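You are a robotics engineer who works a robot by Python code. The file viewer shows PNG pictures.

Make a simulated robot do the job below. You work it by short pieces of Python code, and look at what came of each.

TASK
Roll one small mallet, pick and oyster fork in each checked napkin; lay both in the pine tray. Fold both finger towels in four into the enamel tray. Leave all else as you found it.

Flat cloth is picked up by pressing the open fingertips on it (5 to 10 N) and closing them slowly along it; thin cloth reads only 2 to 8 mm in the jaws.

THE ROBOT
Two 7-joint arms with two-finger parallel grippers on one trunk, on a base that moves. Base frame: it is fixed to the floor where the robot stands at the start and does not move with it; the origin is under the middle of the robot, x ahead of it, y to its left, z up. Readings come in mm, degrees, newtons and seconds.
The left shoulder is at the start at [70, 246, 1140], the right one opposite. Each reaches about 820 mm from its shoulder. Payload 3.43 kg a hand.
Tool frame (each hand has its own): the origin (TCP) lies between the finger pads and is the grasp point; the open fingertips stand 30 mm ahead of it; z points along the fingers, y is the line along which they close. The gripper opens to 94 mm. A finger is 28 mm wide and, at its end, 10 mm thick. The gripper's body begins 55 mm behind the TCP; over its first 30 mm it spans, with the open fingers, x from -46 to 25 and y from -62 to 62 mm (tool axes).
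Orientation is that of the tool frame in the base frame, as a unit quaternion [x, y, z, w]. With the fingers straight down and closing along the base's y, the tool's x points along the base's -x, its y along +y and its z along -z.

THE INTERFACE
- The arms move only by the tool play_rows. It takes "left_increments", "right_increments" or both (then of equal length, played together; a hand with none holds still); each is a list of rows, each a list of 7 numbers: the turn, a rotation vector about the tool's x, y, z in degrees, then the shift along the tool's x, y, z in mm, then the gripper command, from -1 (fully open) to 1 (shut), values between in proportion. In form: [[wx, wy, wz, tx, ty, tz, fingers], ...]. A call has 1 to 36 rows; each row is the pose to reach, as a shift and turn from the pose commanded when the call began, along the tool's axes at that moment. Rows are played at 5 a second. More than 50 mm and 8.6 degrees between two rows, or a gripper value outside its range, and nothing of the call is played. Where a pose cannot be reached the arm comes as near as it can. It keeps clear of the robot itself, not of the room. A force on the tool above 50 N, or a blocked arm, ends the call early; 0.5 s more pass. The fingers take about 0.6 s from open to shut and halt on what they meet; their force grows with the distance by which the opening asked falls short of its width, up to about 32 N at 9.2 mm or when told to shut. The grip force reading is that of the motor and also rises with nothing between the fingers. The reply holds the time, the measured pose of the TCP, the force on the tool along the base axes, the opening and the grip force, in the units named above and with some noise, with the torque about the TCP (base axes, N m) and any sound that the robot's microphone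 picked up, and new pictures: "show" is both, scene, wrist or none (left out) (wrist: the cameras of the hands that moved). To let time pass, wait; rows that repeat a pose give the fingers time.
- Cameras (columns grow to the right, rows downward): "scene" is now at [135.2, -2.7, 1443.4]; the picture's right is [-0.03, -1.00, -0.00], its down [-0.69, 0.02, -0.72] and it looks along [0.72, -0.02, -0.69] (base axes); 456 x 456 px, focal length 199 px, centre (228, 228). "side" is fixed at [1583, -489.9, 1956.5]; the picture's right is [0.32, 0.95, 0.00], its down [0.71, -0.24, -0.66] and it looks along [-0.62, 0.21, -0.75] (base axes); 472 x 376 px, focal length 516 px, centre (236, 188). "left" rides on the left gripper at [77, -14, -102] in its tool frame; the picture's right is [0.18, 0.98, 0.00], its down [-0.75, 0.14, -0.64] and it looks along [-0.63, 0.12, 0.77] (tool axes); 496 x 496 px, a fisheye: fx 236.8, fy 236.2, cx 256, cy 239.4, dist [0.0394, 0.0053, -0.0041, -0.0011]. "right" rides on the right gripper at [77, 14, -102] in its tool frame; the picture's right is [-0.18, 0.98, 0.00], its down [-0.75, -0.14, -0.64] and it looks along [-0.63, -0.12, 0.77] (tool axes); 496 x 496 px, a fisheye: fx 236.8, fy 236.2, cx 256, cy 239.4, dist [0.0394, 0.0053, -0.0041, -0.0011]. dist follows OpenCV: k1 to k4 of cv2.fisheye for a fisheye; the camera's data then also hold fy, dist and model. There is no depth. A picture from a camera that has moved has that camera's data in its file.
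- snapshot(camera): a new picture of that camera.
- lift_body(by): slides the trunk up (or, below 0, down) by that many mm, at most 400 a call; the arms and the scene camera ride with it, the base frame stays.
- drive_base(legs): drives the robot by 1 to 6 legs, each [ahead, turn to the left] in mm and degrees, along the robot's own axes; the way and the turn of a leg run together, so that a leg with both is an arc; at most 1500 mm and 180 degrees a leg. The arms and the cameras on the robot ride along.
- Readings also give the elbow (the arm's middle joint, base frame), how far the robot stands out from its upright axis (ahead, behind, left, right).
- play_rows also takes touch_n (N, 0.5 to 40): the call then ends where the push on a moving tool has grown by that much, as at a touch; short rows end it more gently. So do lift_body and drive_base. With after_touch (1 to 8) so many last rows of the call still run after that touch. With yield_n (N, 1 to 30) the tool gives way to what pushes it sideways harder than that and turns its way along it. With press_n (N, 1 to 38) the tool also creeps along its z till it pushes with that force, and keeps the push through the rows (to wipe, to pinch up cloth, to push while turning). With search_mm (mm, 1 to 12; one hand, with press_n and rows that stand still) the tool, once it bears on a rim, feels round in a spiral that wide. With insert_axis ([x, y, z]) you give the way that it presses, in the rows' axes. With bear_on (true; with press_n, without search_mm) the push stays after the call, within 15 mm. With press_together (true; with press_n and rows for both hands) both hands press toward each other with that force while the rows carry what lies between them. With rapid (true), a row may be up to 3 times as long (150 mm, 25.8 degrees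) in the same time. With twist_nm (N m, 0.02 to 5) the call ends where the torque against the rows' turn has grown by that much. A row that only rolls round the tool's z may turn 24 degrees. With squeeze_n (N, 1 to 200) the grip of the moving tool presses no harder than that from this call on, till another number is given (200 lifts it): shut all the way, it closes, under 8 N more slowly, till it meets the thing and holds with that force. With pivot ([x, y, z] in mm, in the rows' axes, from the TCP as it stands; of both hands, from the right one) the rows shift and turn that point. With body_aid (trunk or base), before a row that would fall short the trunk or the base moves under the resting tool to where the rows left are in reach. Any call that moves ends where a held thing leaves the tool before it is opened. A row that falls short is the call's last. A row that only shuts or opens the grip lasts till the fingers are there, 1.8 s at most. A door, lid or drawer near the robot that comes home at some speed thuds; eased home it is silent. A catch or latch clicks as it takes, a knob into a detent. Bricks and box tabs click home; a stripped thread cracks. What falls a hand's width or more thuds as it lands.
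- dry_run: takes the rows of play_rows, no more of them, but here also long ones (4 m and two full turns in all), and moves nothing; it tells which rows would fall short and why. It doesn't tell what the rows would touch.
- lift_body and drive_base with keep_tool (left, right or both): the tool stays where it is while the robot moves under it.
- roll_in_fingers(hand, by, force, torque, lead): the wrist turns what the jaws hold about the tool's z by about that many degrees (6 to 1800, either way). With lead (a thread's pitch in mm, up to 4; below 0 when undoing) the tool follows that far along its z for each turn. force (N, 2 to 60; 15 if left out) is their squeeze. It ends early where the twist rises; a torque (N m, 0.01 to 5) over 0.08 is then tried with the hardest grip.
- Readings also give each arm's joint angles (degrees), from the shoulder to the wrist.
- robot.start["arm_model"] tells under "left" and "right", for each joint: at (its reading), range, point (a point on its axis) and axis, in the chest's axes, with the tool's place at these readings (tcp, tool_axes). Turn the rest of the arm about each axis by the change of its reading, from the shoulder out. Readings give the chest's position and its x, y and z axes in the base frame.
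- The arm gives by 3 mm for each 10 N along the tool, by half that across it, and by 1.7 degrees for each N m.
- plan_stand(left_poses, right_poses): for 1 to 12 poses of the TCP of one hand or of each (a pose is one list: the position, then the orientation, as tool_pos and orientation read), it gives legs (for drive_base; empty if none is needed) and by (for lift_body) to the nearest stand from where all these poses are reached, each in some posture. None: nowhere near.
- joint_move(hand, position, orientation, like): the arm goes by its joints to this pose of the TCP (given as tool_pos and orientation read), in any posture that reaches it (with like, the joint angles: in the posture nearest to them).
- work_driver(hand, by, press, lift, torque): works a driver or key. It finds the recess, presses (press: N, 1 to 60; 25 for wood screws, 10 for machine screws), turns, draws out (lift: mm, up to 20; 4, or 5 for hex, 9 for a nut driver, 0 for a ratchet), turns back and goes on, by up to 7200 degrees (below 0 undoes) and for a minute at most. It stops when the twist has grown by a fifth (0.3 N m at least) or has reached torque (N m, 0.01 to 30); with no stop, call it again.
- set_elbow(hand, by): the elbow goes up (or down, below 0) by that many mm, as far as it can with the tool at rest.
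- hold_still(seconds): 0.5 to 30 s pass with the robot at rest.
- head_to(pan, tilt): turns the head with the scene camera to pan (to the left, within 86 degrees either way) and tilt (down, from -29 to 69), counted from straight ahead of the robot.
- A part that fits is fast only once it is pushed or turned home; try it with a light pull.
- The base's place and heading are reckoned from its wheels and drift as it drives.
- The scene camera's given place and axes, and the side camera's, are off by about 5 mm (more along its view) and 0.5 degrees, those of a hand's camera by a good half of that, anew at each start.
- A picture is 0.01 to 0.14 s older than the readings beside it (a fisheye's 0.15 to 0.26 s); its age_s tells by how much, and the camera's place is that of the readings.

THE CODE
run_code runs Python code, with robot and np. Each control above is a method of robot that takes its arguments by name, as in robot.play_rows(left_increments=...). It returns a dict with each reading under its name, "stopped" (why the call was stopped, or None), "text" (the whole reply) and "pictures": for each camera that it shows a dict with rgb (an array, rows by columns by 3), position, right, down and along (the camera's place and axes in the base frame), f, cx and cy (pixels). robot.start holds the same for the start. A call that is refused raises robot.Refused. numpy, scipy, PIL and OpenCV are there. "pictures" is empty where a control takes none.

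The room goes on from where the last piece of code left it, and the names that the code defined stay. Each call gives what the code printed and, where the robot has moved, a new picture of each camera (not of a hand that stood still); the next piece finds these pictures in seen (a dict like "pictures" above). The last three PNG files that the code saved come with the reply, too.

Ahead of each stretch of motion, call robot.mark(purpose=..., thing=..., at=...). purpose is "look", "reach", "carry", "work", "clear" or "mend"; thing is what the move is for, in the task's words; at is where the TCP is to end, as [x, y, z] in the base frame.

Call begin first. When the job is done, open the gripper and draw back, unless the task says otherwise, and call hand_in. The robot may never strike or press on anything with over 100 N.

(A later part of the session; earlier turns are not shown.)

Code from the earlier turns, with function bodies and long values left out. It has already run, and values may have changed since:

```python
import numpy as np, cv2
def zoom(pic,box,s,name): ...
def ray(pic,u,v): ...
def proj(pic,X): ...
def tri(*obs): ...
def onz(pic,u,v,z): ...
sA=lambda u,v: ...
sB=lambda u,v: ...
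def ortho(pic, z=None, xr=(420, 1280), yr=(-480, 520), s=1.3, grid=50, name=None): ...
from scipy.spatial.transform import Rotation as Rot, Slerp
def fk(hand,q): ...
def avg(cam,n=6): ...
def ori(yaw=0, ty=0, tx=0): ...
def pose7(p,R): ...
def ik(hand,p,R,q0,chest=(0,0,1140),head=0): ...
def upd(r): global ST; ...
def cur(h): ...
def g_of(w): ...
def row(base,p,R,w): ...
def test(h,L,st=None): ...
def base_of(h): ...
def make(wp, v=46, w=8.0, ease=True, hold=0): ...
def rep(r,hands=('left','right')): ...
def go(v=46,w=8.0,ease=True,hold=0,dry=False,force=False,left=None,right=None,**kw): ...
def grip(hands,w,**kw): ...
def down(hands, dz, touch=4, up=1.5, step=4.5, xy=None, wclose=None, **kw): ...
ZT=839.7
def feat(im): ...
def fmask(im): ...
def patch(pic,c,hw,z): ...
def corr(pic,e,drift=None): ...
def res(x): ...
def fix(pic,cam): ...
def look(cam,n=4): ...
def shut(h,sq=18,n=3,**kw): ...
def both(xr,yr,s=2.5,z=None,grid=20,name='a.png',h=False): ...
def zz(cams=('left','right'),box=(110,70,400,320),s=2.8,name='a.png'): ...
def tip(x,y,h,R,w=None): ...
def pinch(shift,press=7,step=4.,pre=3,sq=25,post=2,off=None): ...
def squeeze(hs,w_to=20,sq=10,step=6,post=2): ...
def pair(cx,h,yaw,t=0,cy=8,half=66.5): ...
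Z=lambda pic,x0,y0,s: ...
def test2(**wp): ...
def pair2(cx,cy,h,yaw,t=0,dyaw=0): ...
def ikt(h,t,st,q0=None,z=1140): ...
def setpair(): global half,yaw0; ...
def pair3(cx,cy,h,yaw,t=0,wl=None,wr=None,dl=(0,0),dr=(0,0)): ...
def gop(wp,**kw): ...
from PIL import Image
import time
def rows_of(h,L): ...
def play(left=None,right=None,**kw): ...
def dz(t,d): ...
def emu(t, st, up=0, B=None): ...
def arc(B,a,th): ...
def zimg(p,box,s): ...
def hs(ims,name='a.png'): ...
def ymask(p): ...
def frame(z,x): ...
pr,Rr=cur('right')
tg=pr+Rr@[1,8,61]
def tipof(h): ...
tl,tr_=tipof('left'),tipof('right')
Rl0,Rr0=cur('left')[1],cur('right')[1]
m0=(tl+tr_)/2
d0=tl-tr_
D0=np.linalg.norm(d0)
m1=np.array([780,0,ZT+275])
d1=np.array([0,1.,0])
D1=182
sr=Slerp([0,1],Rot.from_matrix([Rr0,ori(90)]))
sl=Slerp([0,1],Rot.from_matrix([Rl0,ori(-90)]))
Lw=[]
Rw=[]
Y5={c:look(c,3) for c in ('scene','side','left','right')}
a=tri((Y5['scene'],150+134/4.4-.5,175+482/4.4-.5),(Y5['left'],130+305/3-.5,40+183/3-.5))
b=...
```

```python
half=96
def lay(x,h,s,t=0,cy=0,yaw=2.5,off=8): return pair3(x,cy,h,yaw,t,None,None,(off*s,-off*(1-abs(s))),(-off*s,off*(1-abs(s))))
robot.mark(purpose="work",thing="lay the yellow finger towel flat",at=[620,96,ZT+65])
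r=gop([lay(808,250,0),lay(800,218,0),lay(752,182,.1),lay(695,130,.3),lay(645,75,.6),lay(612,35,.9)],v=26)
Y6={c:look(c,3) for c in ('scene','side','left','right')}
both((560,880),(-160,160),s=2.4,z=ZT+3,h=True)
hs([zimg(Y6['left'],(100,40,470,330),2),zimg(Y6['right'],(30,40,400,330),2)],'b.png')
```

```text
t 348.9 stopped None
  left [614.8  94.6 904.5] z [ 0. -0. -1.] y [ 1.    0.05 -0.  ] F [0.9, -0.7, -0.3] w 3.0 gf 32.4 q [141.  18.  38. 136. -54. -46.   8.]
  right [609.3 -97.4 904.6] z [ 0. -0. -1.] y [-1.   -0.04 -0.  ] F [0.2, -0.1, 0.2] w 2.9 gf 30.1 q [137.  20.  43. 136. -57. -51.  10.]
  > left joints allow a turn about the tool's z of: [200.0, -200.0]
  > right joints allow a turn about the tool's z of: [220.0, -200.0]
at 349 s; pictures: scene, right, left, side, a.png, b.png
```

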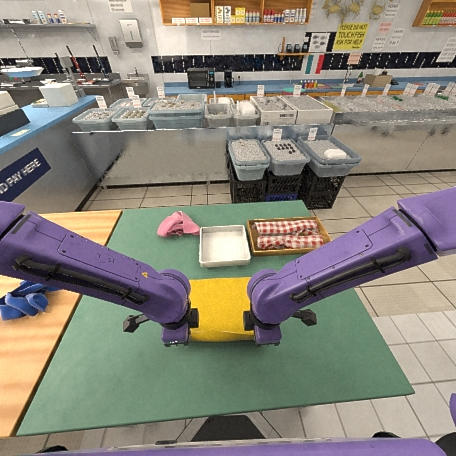

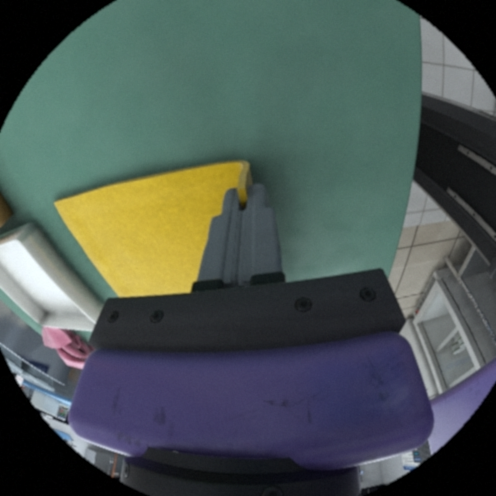

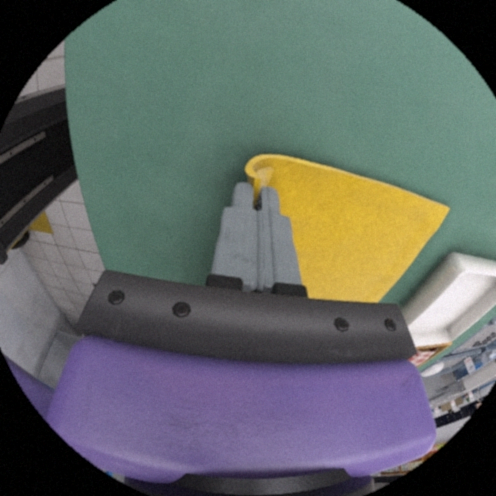

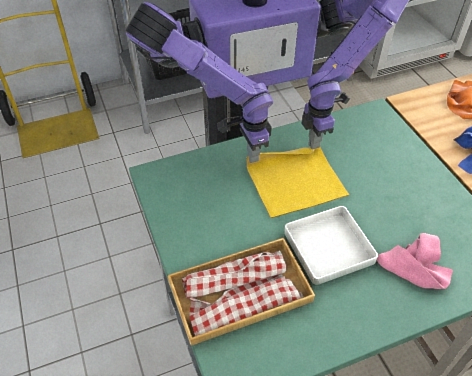

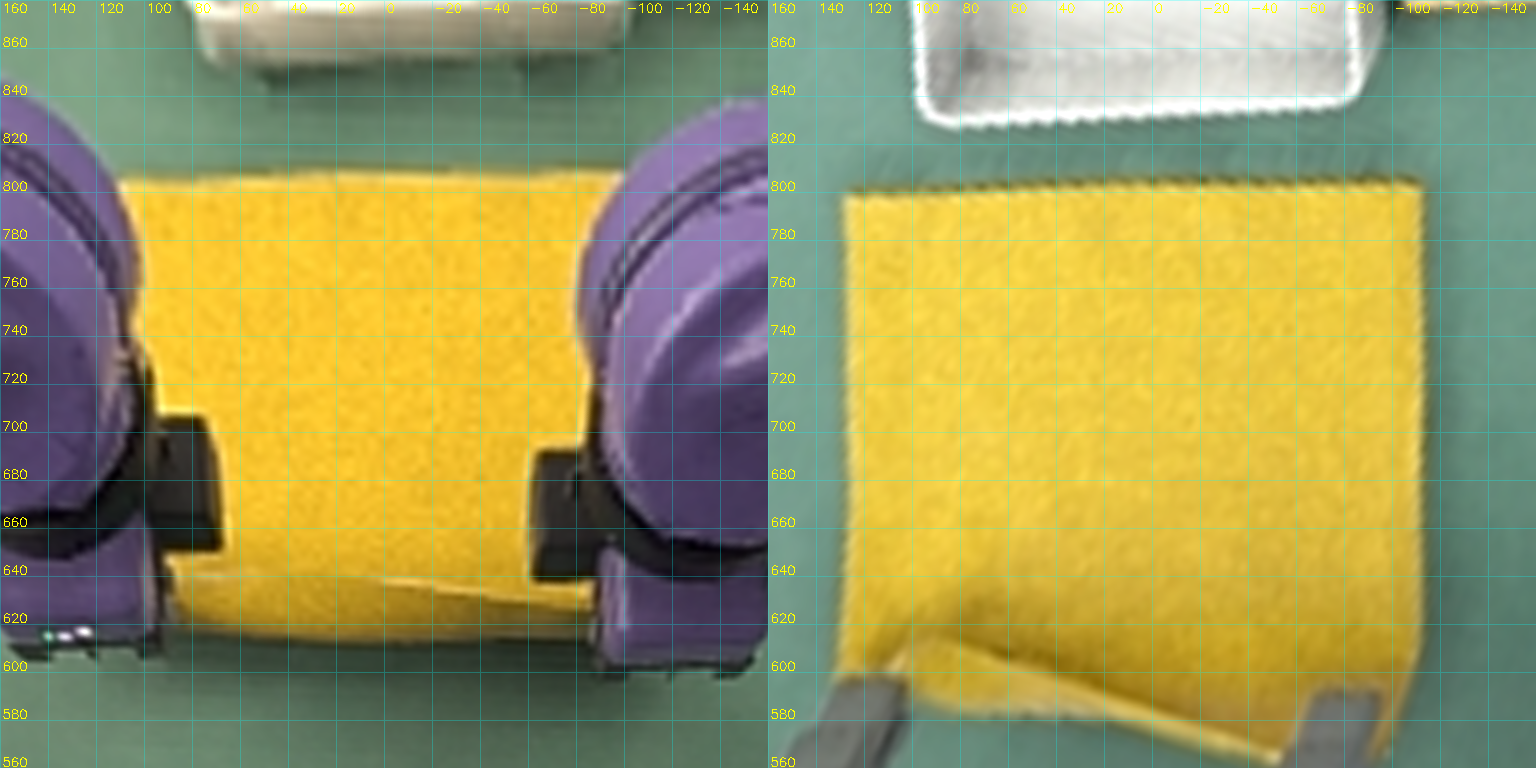

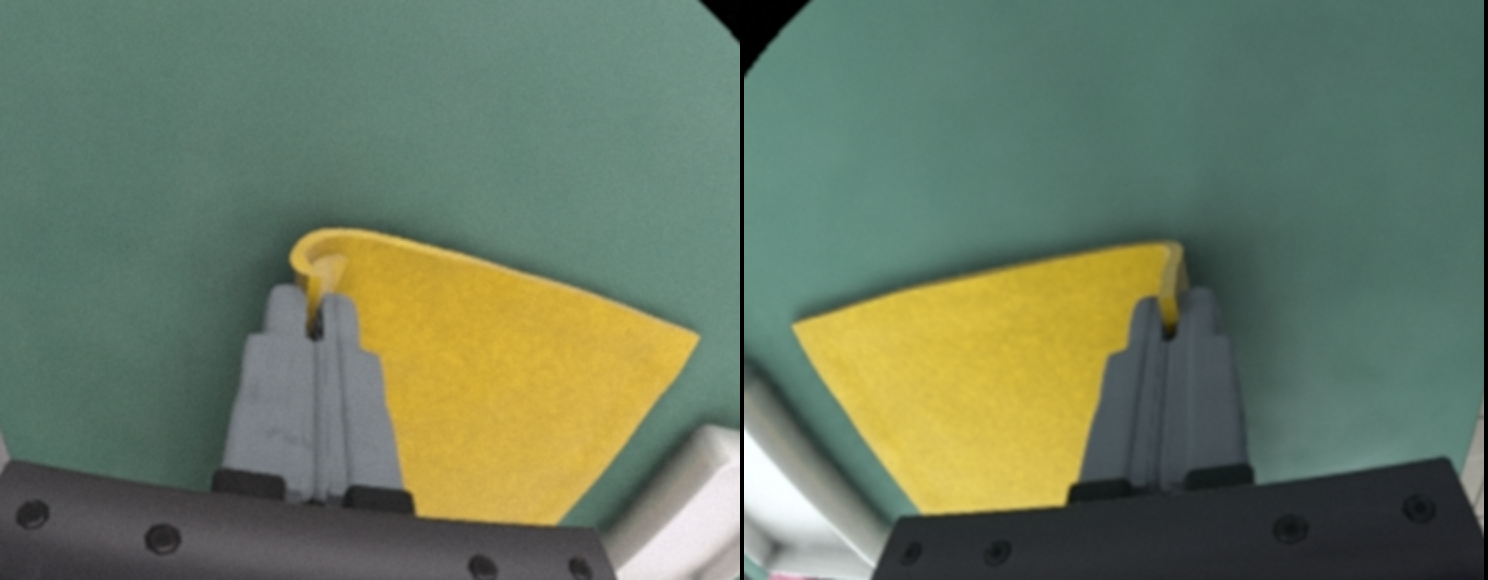

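```python
CL=onz(Y6['left'],100+699/2-.5,40+337/2-.5,ZT+3);CR=onz(Y6['right'],30+(793-744)/2-.5,40+326/2-.5,ZT+3)
print(CL,CR,np.linalg.norm(CL-CR))
Image.fromarray(np.hstack([ortho(Y6['left'],xr=(580,840),yr=(20,160),s=3.5,z=ZT+3,grid=20),ortho(Y6['right'],xr=(580,840),yr=(-160,-20),s=3.5,z=ZT+3,grid=20)])).save('a.png')
```

```text
[802.69187816 119.32389195 842.7       ] [ 804.79891483 -114.8500016   842.7       ] 234.1833726420585
at 349 s; pictures: a.png
```

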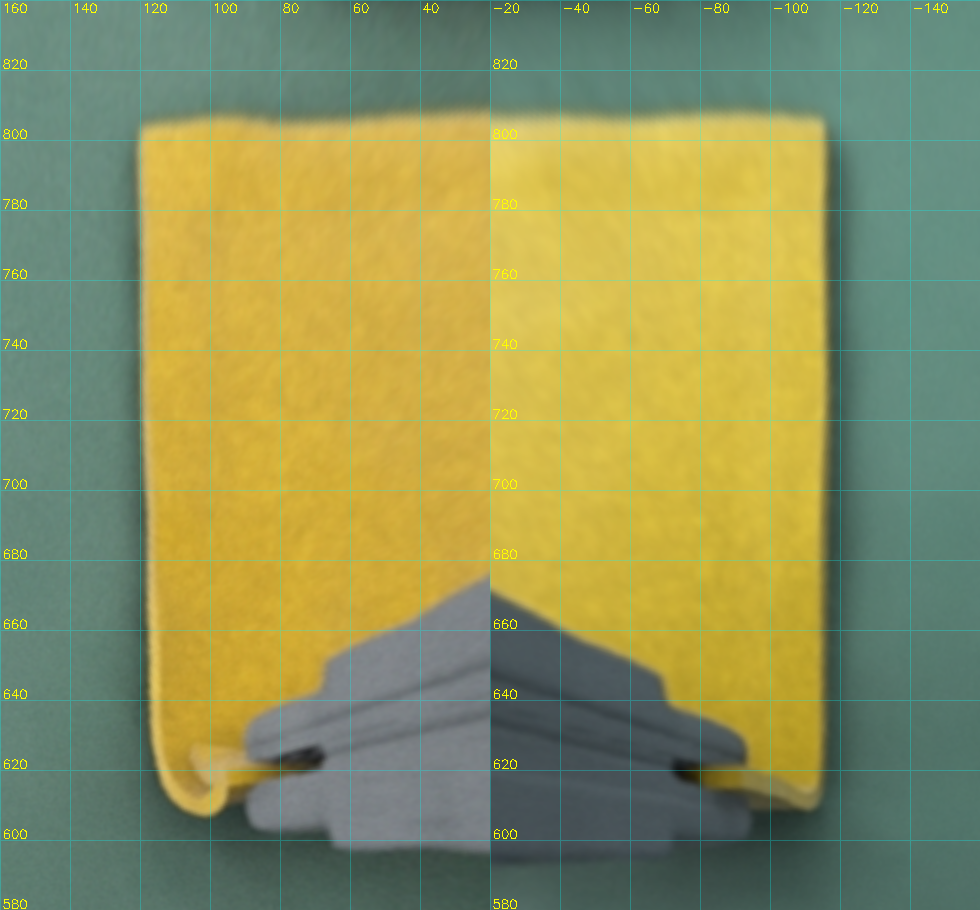

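```python
def two(xl,yl,hl,xr,yr,hr,t,yaw=0.5,wl=None,wr=None):
    Rz=Rot.from_euler('z',yaw,degrees=True).as_matrix()
    return tip(xl,yl,hl,Rz@ori(-90,t),wl),tip(xr,yr,hr,Rz@ori(90,t),wr)
robot.mark(purpose="work",thing="first fold of the yellow finger towel",at=[783,100,ZT+40])
r=gop([two(643,97,56,640,-97,64,-6,1.5),two(686,99,62,692,-97.5,72,-15),two(733,100,42,747,-97.5,48,-25),two(765,100,16,783,-97.5,16,-30)],v=20)
Y7={c:look(c,3) for c in ('scene','side','left','right')}
both((620,880),(-160,160),s=2.4,z=ZT+4,h=True)
hs([zimg(Y7['left'],(100,60,400,300),2.5),zimg(Y7['right'],(100,60,400,300),2.5)],'b.png')
```

```text
t 352.1 stopped None
  left [780.3 100.1 881.3] z [-0.5  -0.01 -0.86] y [ 0.86  0.01 -0.5 ] F [0.9, -3.4, 2.2] w 3.0 gf 31.8 q [108.  13.  44.  74.  -6. -98. -24.]
  right [798.  -95.9 881.3] z [-0.5  -0.01 -0.87] y [-0.87 -0.01  0.5 ] F [-0.5, 0.0, -0.1] w 2.9 gf 30.4 q [ 105.    9.   46.   66.   -5. -102.  -22.]
  > left joints allow a turn about the tool's z of: [200.0, -220.0]
  > right joints allow a turn about the tool's z of: [220.0, -200.0]
at 352 s; pictures: scene, right, left, side, a.png, b.png
```

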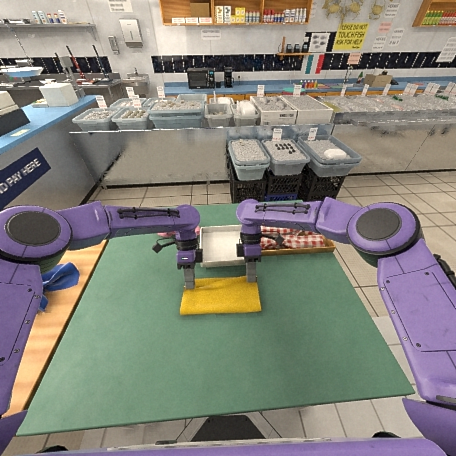

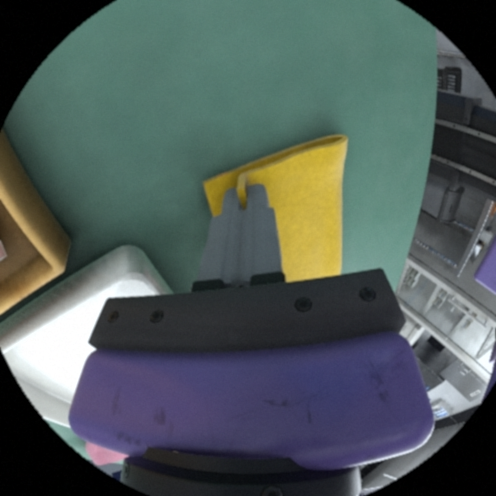

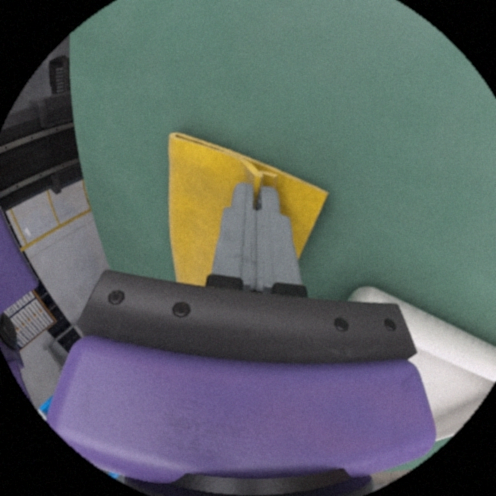

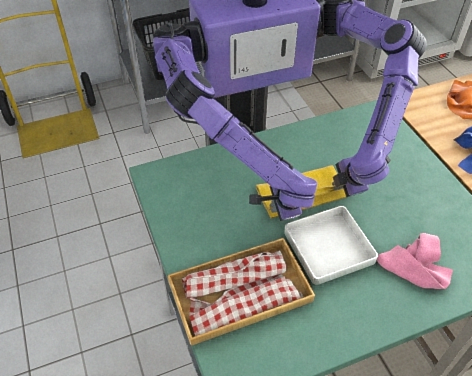

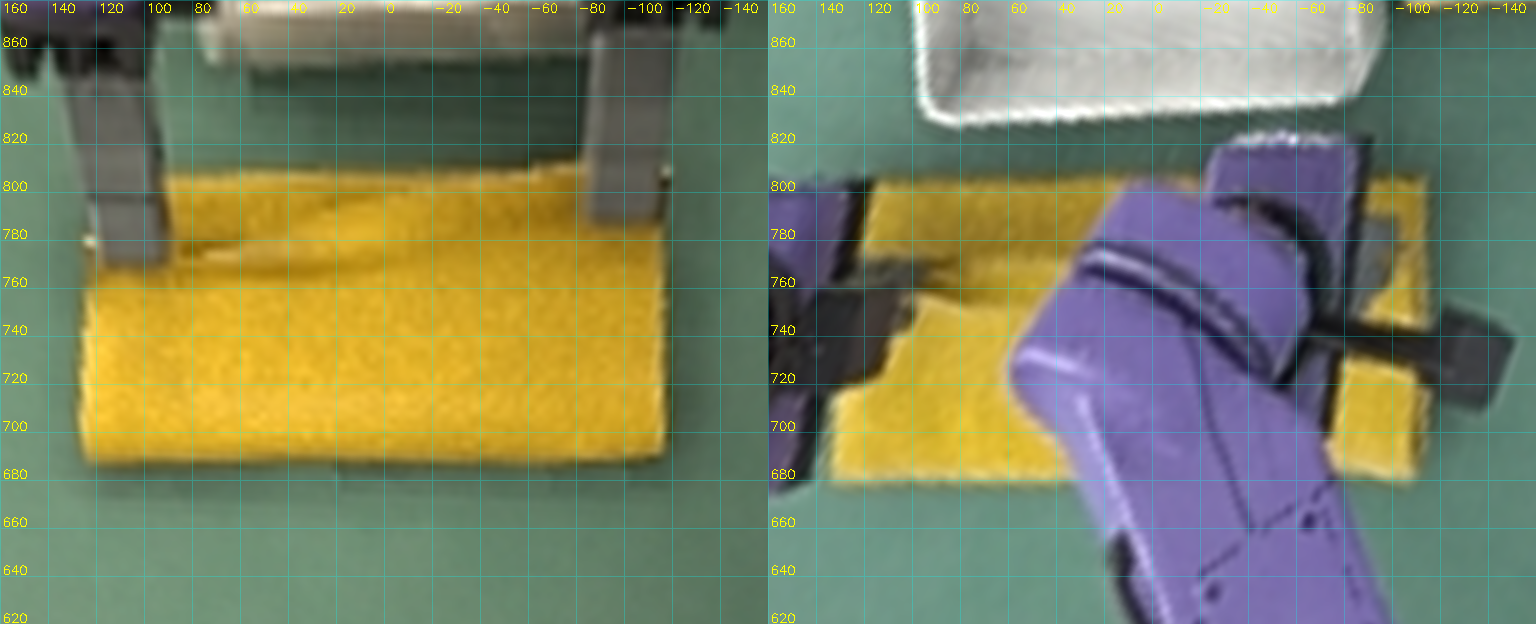

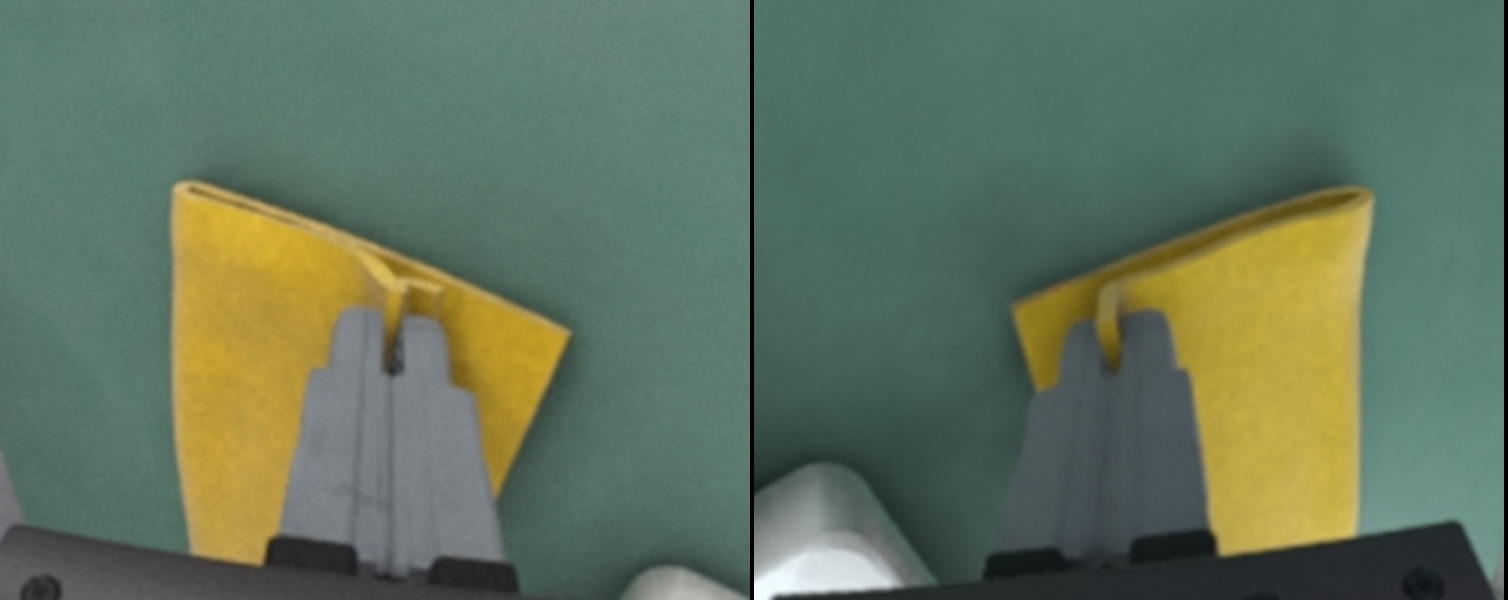

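```python
robot.mark(purpose="clear",thing="yellow finger towel after the first fold",at=[825,98,ZT+110])
pl,Rl=cur('left');pr,Rr=cur('right');zl=Rl[:,2];zr=Rr[:,2]
r=play(left=[(pl+[1,-3,2],Rl,12),(pl+[3,-3,4],Rl,20),(pl+[10,-3,6],Rl,24),(pl+[20,-3,11],Rl,26),(pl+[30,-3,26],Rl,28),(pl+[36,-3,50],Rl,30),(pl+[38,-3,68],Rl,30)],
     right=[(pr+[1,-1,1],Rr,12),(pr+[2,-1,3],Rr,20),(pr+[8,-1,6],Rr,24),(pr+[17,-1,14],Rr,26),(pr+[25,-1,30],Rr,28),(pr+[28,-1,52],Rr,30),(pr+[28,-1,68],Rr,30)],squeeze_n=200)
Y7={c:look(c,3) for c in ('scene','side','left','right')}
both((620,880),(-160,160),s=2.4,z=ZT+4,h=True)
hs([zimg(Y7['left'],(100,60,400,300),2.5),zimg(Y7['right'],(100,60,400,300),2.5)],'b.png')
```

```text
t 354.1 stopped None
  left [818.5  96.9 949.1] z [-0.5  -0.01 -0.86] y [ 0.86  0.01 -0.5 ] F [1.2, -2.5, 0.9] w 31.0 gf 0.1 q [ 111.    9.   45.   63.    5. -112.  -20.]
  right [826.3 -97.4 950.1] z [-0.5  -0.01 -0.87] y [-0.87 -0.01  0.5 ] F [0.0, -0.3, -0.9] w 30.7 gf 0.0 q [ 108.    8.   49.   58.    3. -116.  -17.]
  > left joints allow a turn about the tool's z of: [200.0, -220.0]
  > right joints allow a turn about the tool's z of: [210.0, -200.0]
at 354 s; pictures: scene, right, left, side, a.png, b.png
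```

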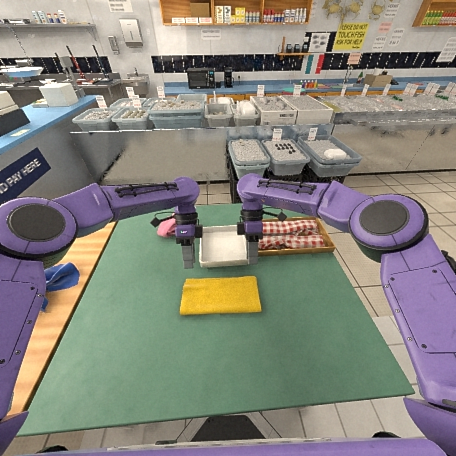

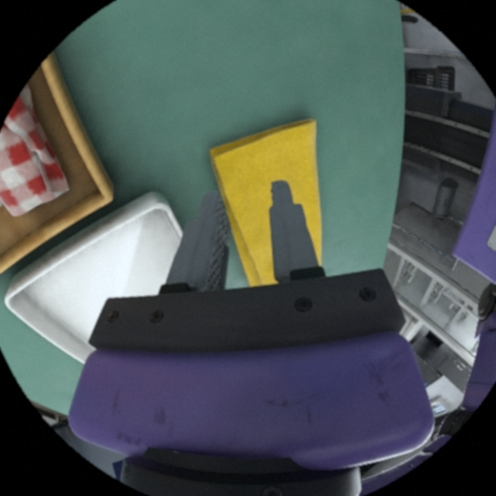

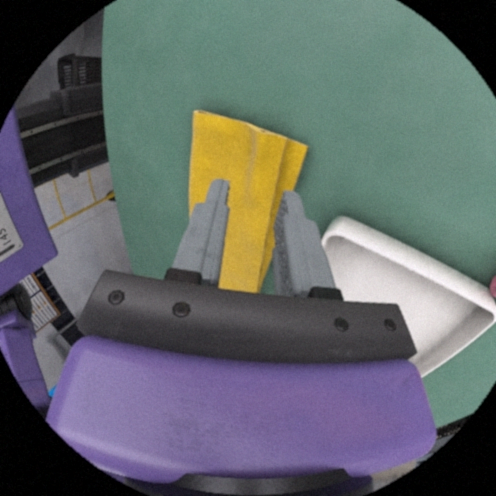

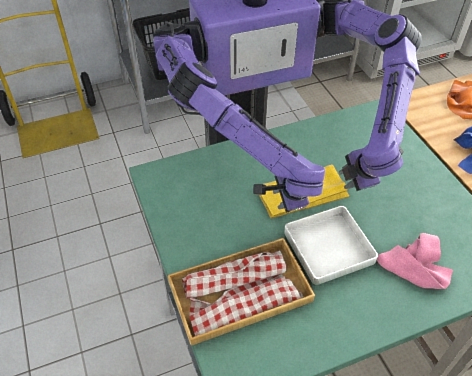

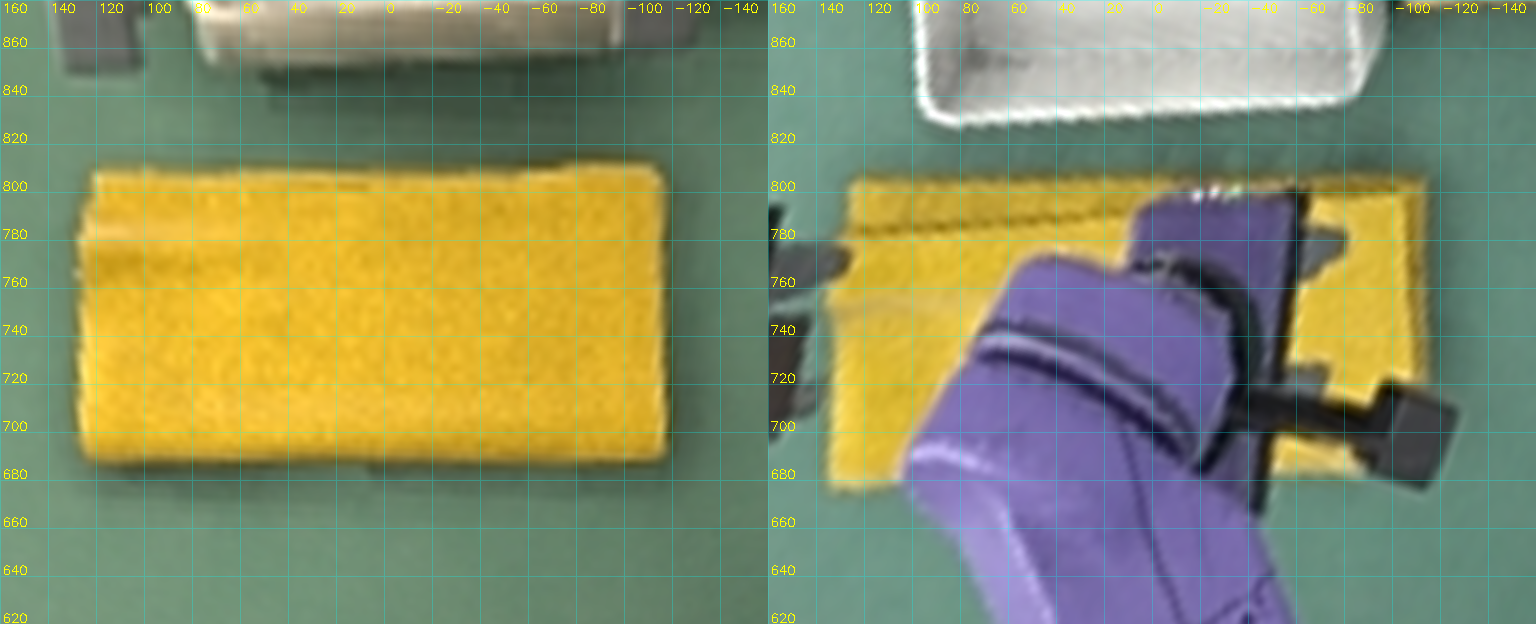

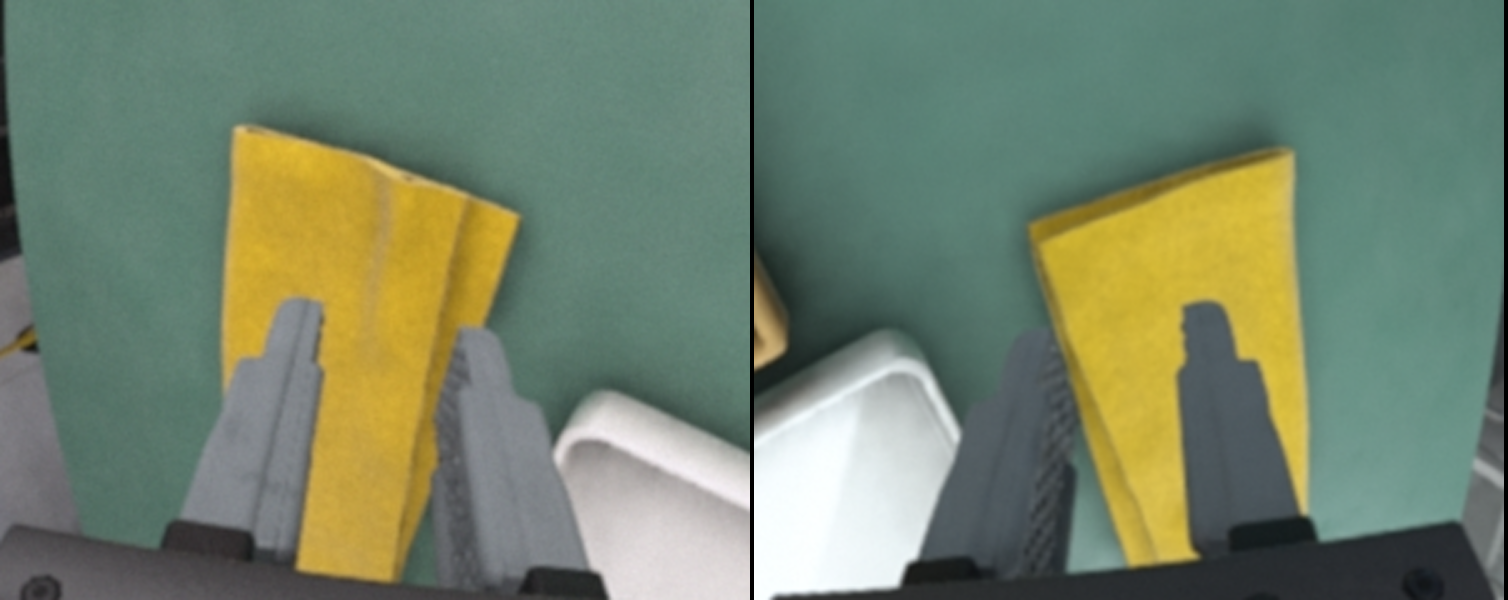

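```python
Image.fromarray(np.hstack([ortho(Y7['left'],xr=(660,830),yr=(0,150),s=5,z=ZT+4,grid=20),ortho(Y7['right'],xr=(660,830),yr=(-150,0),s=5,z=ZT+4,grid=20)])).save('a.png')
hs([zimg(look('left',8),(185,100,320,200),10)],'b.png')
for yaw in (180,0):
    print(yaw,test2(right=[tip(760,-100,70,ori((90+yaw)/2,-10)),tip(745,-92,40,ori(yaw)),tip(745,-92,5,ori(yaw)),tip(745,0,70,ori(yaw,0,-12)),tip(745,90,15,ori(yaw,0,-25))]))
```

```text
180 every row is in reach
0 every row is in reach
at 354 s; pictures: scene, side, a.png, b.png
```

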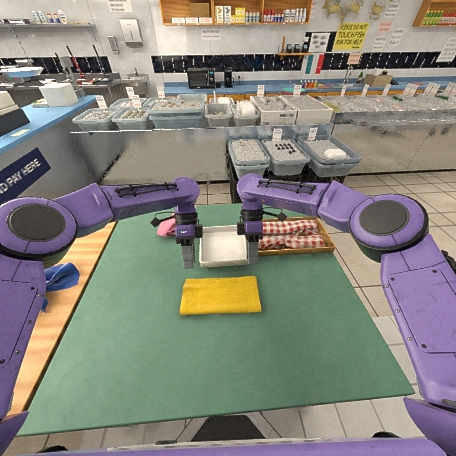

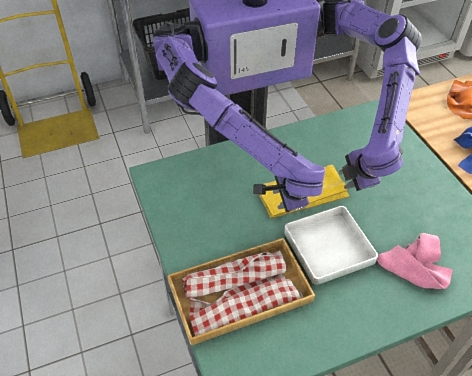

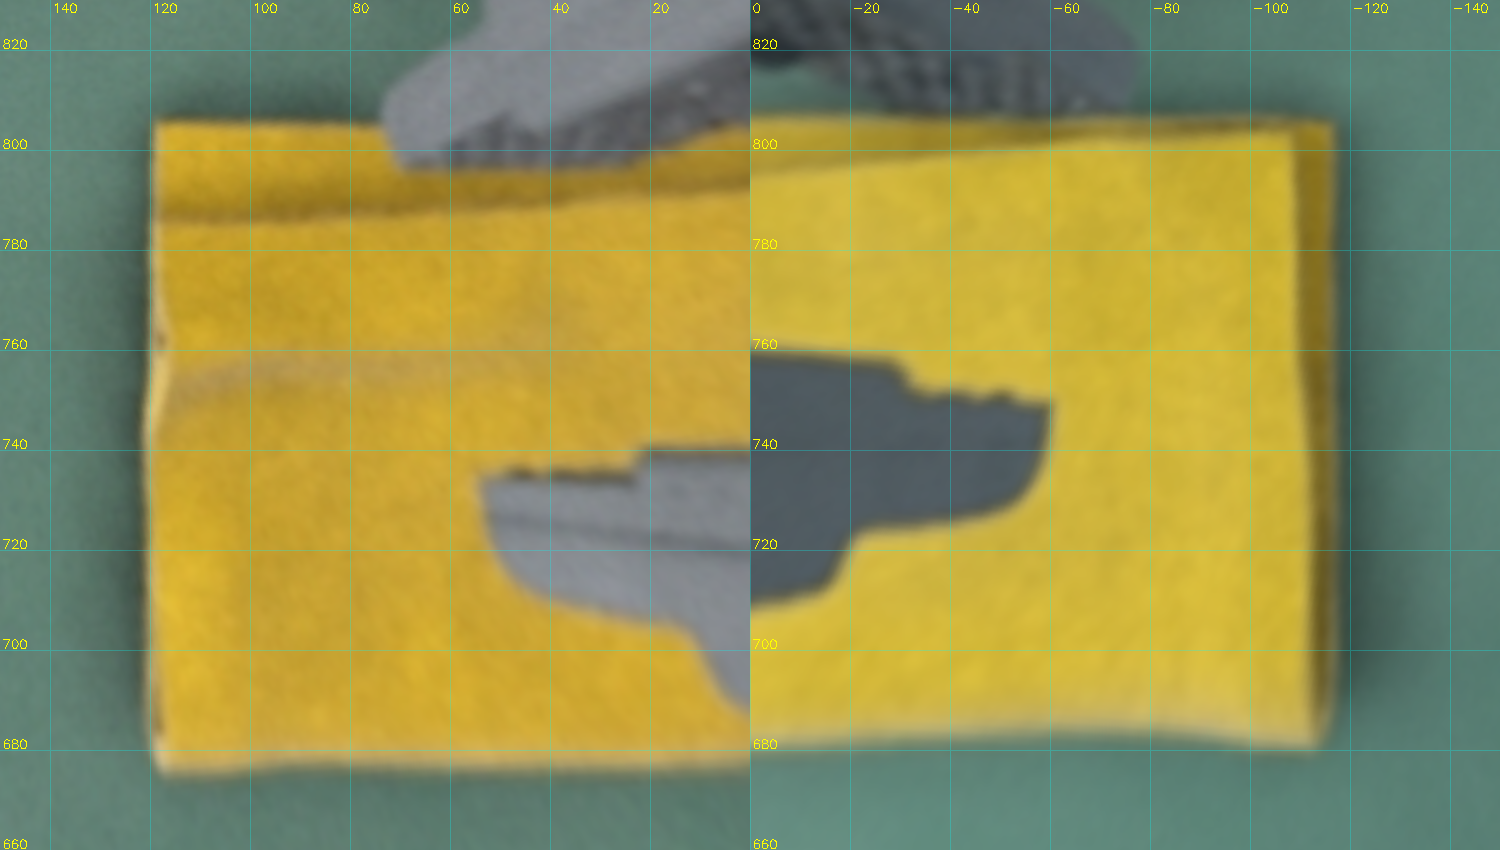

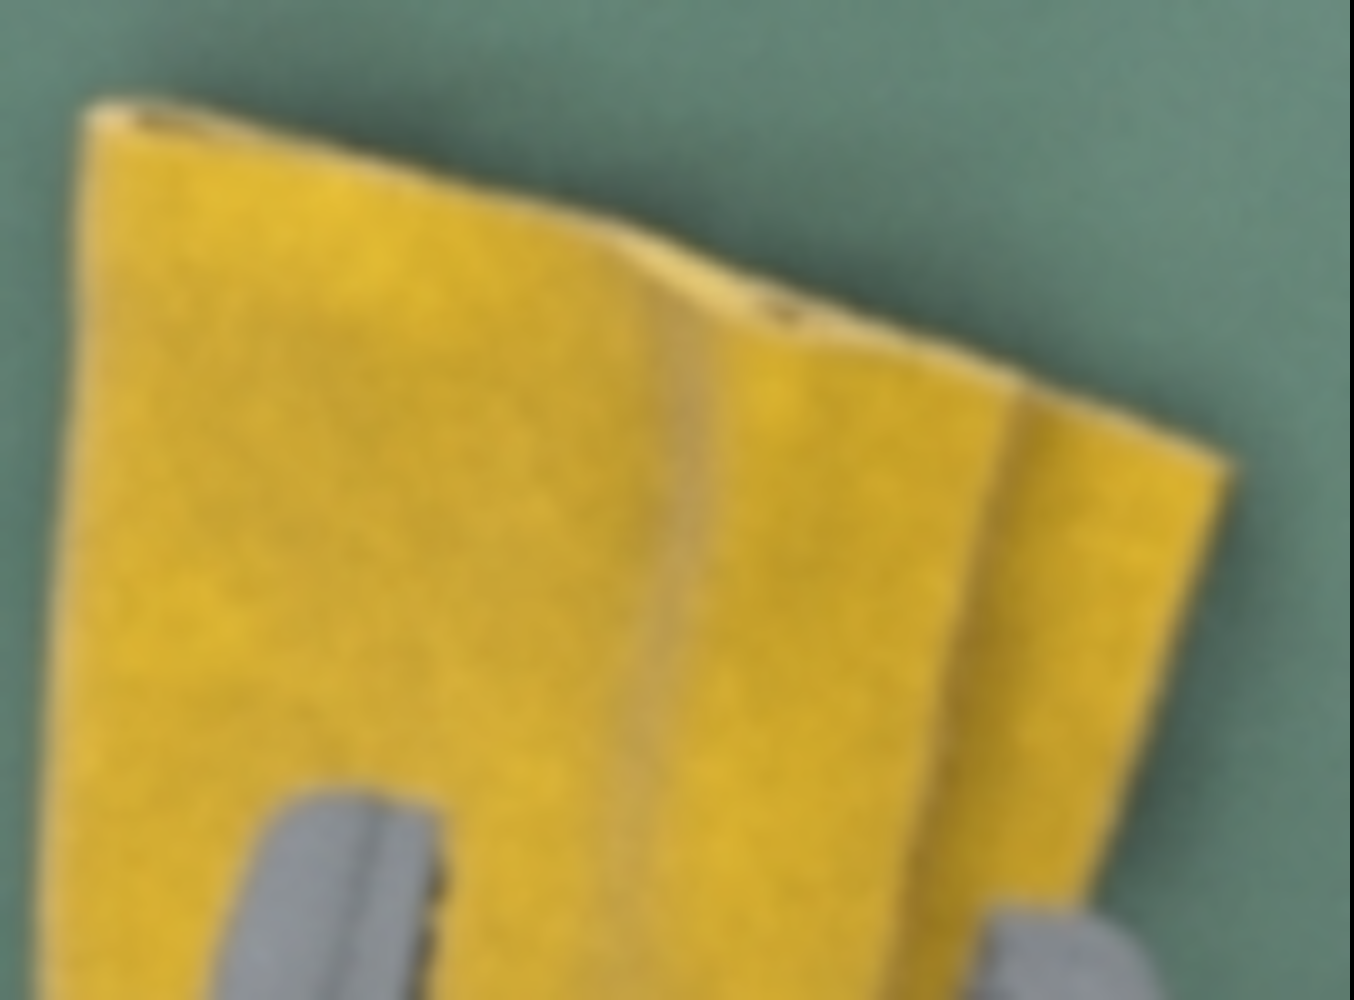

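```python
def fakepic(ref,pose_ref,pose_new):
    (p0,R0_),(p1,R1)=pose_ref,pose_new
    M=R1@R0_.T;q=dict(ref)
    q['position']=p1+M@(np.array(ref['position'])-p0)
    for k in ('right','down','along'): q[k]=M@np.array(ref[k])
    return q
pa=fakepic(Y7['left'],cur('left'),(np.array([985.4,279.5,881.]),frame([.04,.08,-1],np.cross([-.05,-1,-.08],[.04,.08,-1]))))
pb=fakepic(Y7['left'],cur('left'),(np.array([985.5,286,877.5]),frame([.04,.087,-1],np.cross([-.05,-.99,-.087],[.04,.087,-1]))))
print('before: lower edge',onz(pa,140+284/3,100+2/3,ZT+3),onz(pa,140+297/3,100+180/3,ZT+3),'fold pt',onz(pa,140+182/3,100+178/3,ZT+9))
print('after : lower edge',onz(pb,140+340/3,100+2/3,ZT+3),onz(pb,140+343/3,100+195/3,ZT+3),'fold pt',onz(pb,140+226/3,100+210/3,ZT+9))
```

```text
before: lower edge [1042.99138983  300.30504639  842.7       ] [1007.70078284  293.98595983  842.7       ] fold pt [1007.22875181  316.3444718   848.7       ]
after : lower edge [1044.6565626   296.48264289  842.7       ] [1007.23713593  290.93896938  842.7       ] fold pt [1002.9434864   313.01440662  848.7       ]
at 354 s; pictures: none, as the robot has not moved
```

```python
robot.mark(purpose="work",thing="smooth the first fold of the yellow finger towel",at=[790,100,ZT+36])
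RS=ori(180.5)
r=go(left=[tip(785,100,45,ori(-89.5,-12),8),tip(772,100,10,ori(-89.5,0),3)],right=[tip(770,-105,70,ori(135,-14),34),tip(744,-92,45,RS,34)],v=30)
pl,Rl=cur('left')
rows=[[0,0,0,0,0,0,g_of(3)]]*2+[[0,0,0,*[float(x) for x in Rl.T@[d,-.1*d,0]],g_of(3)] for d in (2,5,8,11)]
r=upd(robot.play_rows(left_increments=rows,press_n=2));rep(r,['left'])
p=look('left',4)
hs([zimg(p,(100,100,380,260),3),ortho(p,xr=(660,830),yr=(40,150),s=4,z=ZT+4,grid=20)])
```

```text
t 357.9 stopped None
  left [771.6  99.7 879.9] z [ 0.  0. -1.] y [1.   0.01 0.  ] F [1.3, -1.1, 0.2] w 4.0 gf 0.1 q [124.  18.  38. 104. -44. -57. -15.]
  right [744.  -92.3 914.4] z [-0.  0. -1.] y [ 0.01 -1.   -0.  ] F [0.5, -0.5, 0.1] w 33.8 gf 0.0 q [107.  33.  66. 110. -56. -86. -84.]
  > left joints allow a turn about the tool's z of: [180.0, -180.0]
  > right joints allow a turn about the tool's z of: [320.0, -100.0]
t 360.3 stopped None
  left [782.6  99.1 878.3] z [-0.    0.01 -1.  ] y [1.   0.01 0.  ] F [0.8, -0.5, 1.2] w 0.0 gf 19.1 q [123.  17.  39. 101. -43. -58. -17.]
  > left joints allow a turn about the tool's z of: [180.0, -180.0]
at 360 s; pictures: scene, right, left, side, a.png
```

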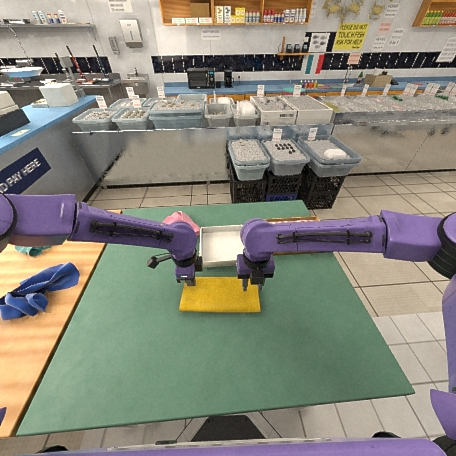

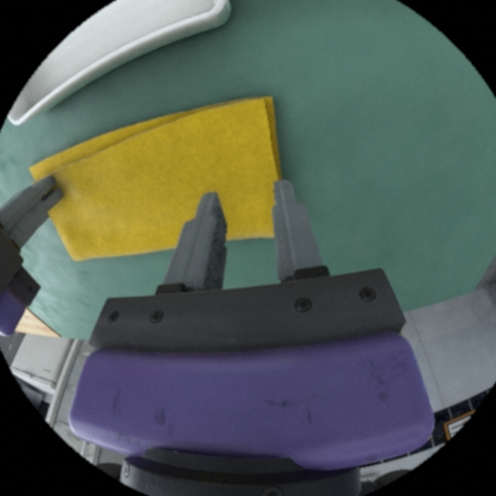

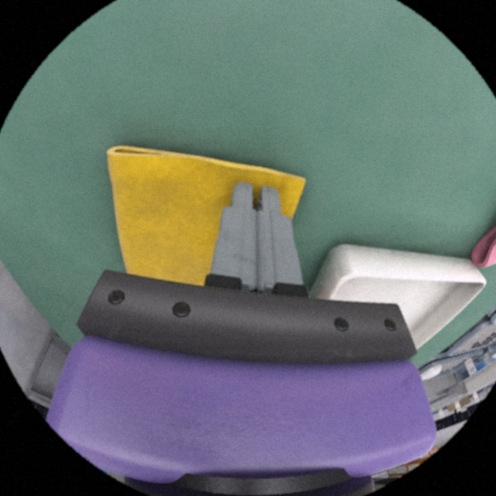

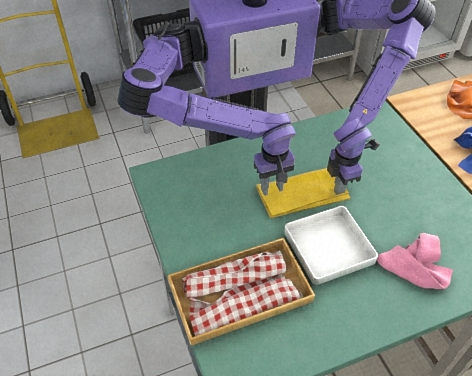

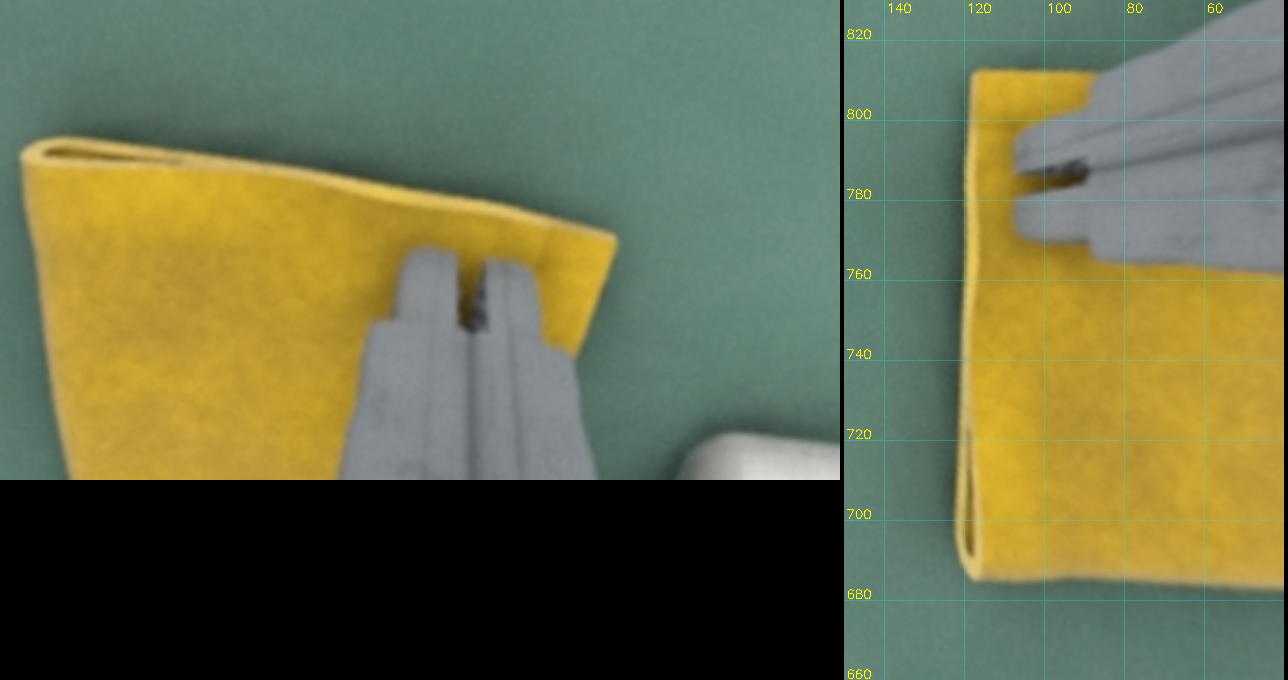

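```python
p=look('right',5)
ortho(p,xr=(660,840),yr=(-150,140),s=4.5,z=ZT+6,grid=20,name='a.png');
```

```text
at 360 s; pictures: a.png
```

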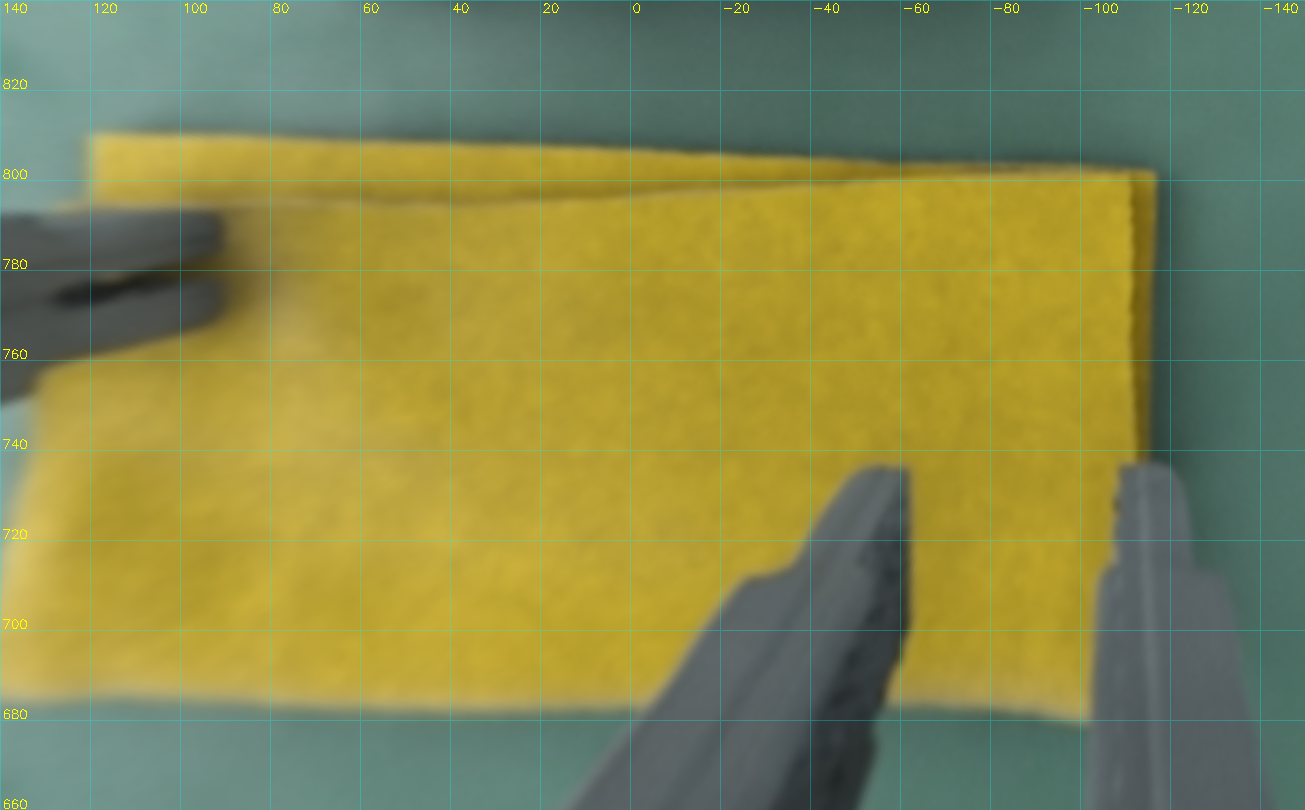

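```python
robot.mark(purpose="reach",thing="end of the half-folded yellow finger towel",at=[744,-83,877])
RS=ori(179.5)
r=go(left=[tip(784,102,40,ori(-89.5,0),6),tip(830,190,110,ori(-80,8),30),tip(880,260,130,ori(-60,15),40)],
     right=[tip(744,-90,30,RS,36),tip(744,-89,16,RS,36),tip(744,-89,12,RS,36)],v=40)
r=pinch({'right':(0,8)},press=8,step=4,pre=4)
p=look('right',4)
hs([zimg(p,(60,80,380,300),4)])
```

```text
t 362.7 stopped None
  left [871.9 260.5 997.6] z [ 0.26 -0.01 -0.97] y [0.84 0.5  0.22] F [1.1, 0.2, -0.8] w 39.8 gf 0.1 q [140.  35.  27.  98. -43. -60.  -9.]
  right [743.9 -88.7 882.2] z [-0.  0. -1.] y [-0.01 -1.   -0.  ] F [0.7, -0.9, 0.5] w 36.8 gf 0.0 q [104.  32.  64. 108. -61. -82. -83.]
  > left joints allow a turn about the tool's z of: [180.0, -240.0]
  > right joints allow a turn about the tool's z of: [320.0, -100.0]
t 366.4 stopped None
  right [744.2 -81.3 875.8] z [-0. -0. -1.] y [-0.01 -1.    0.  ] F [1.6, -2.7, 9.2] w 4.2 gf 29.3 q [103.  30.  64. 107. -61. -81. -83.]
  > right joints allow a turn about the tool's z of: [310.0, -100.0]
at 366 s; pictures: scene, right, left, side, a.png
```

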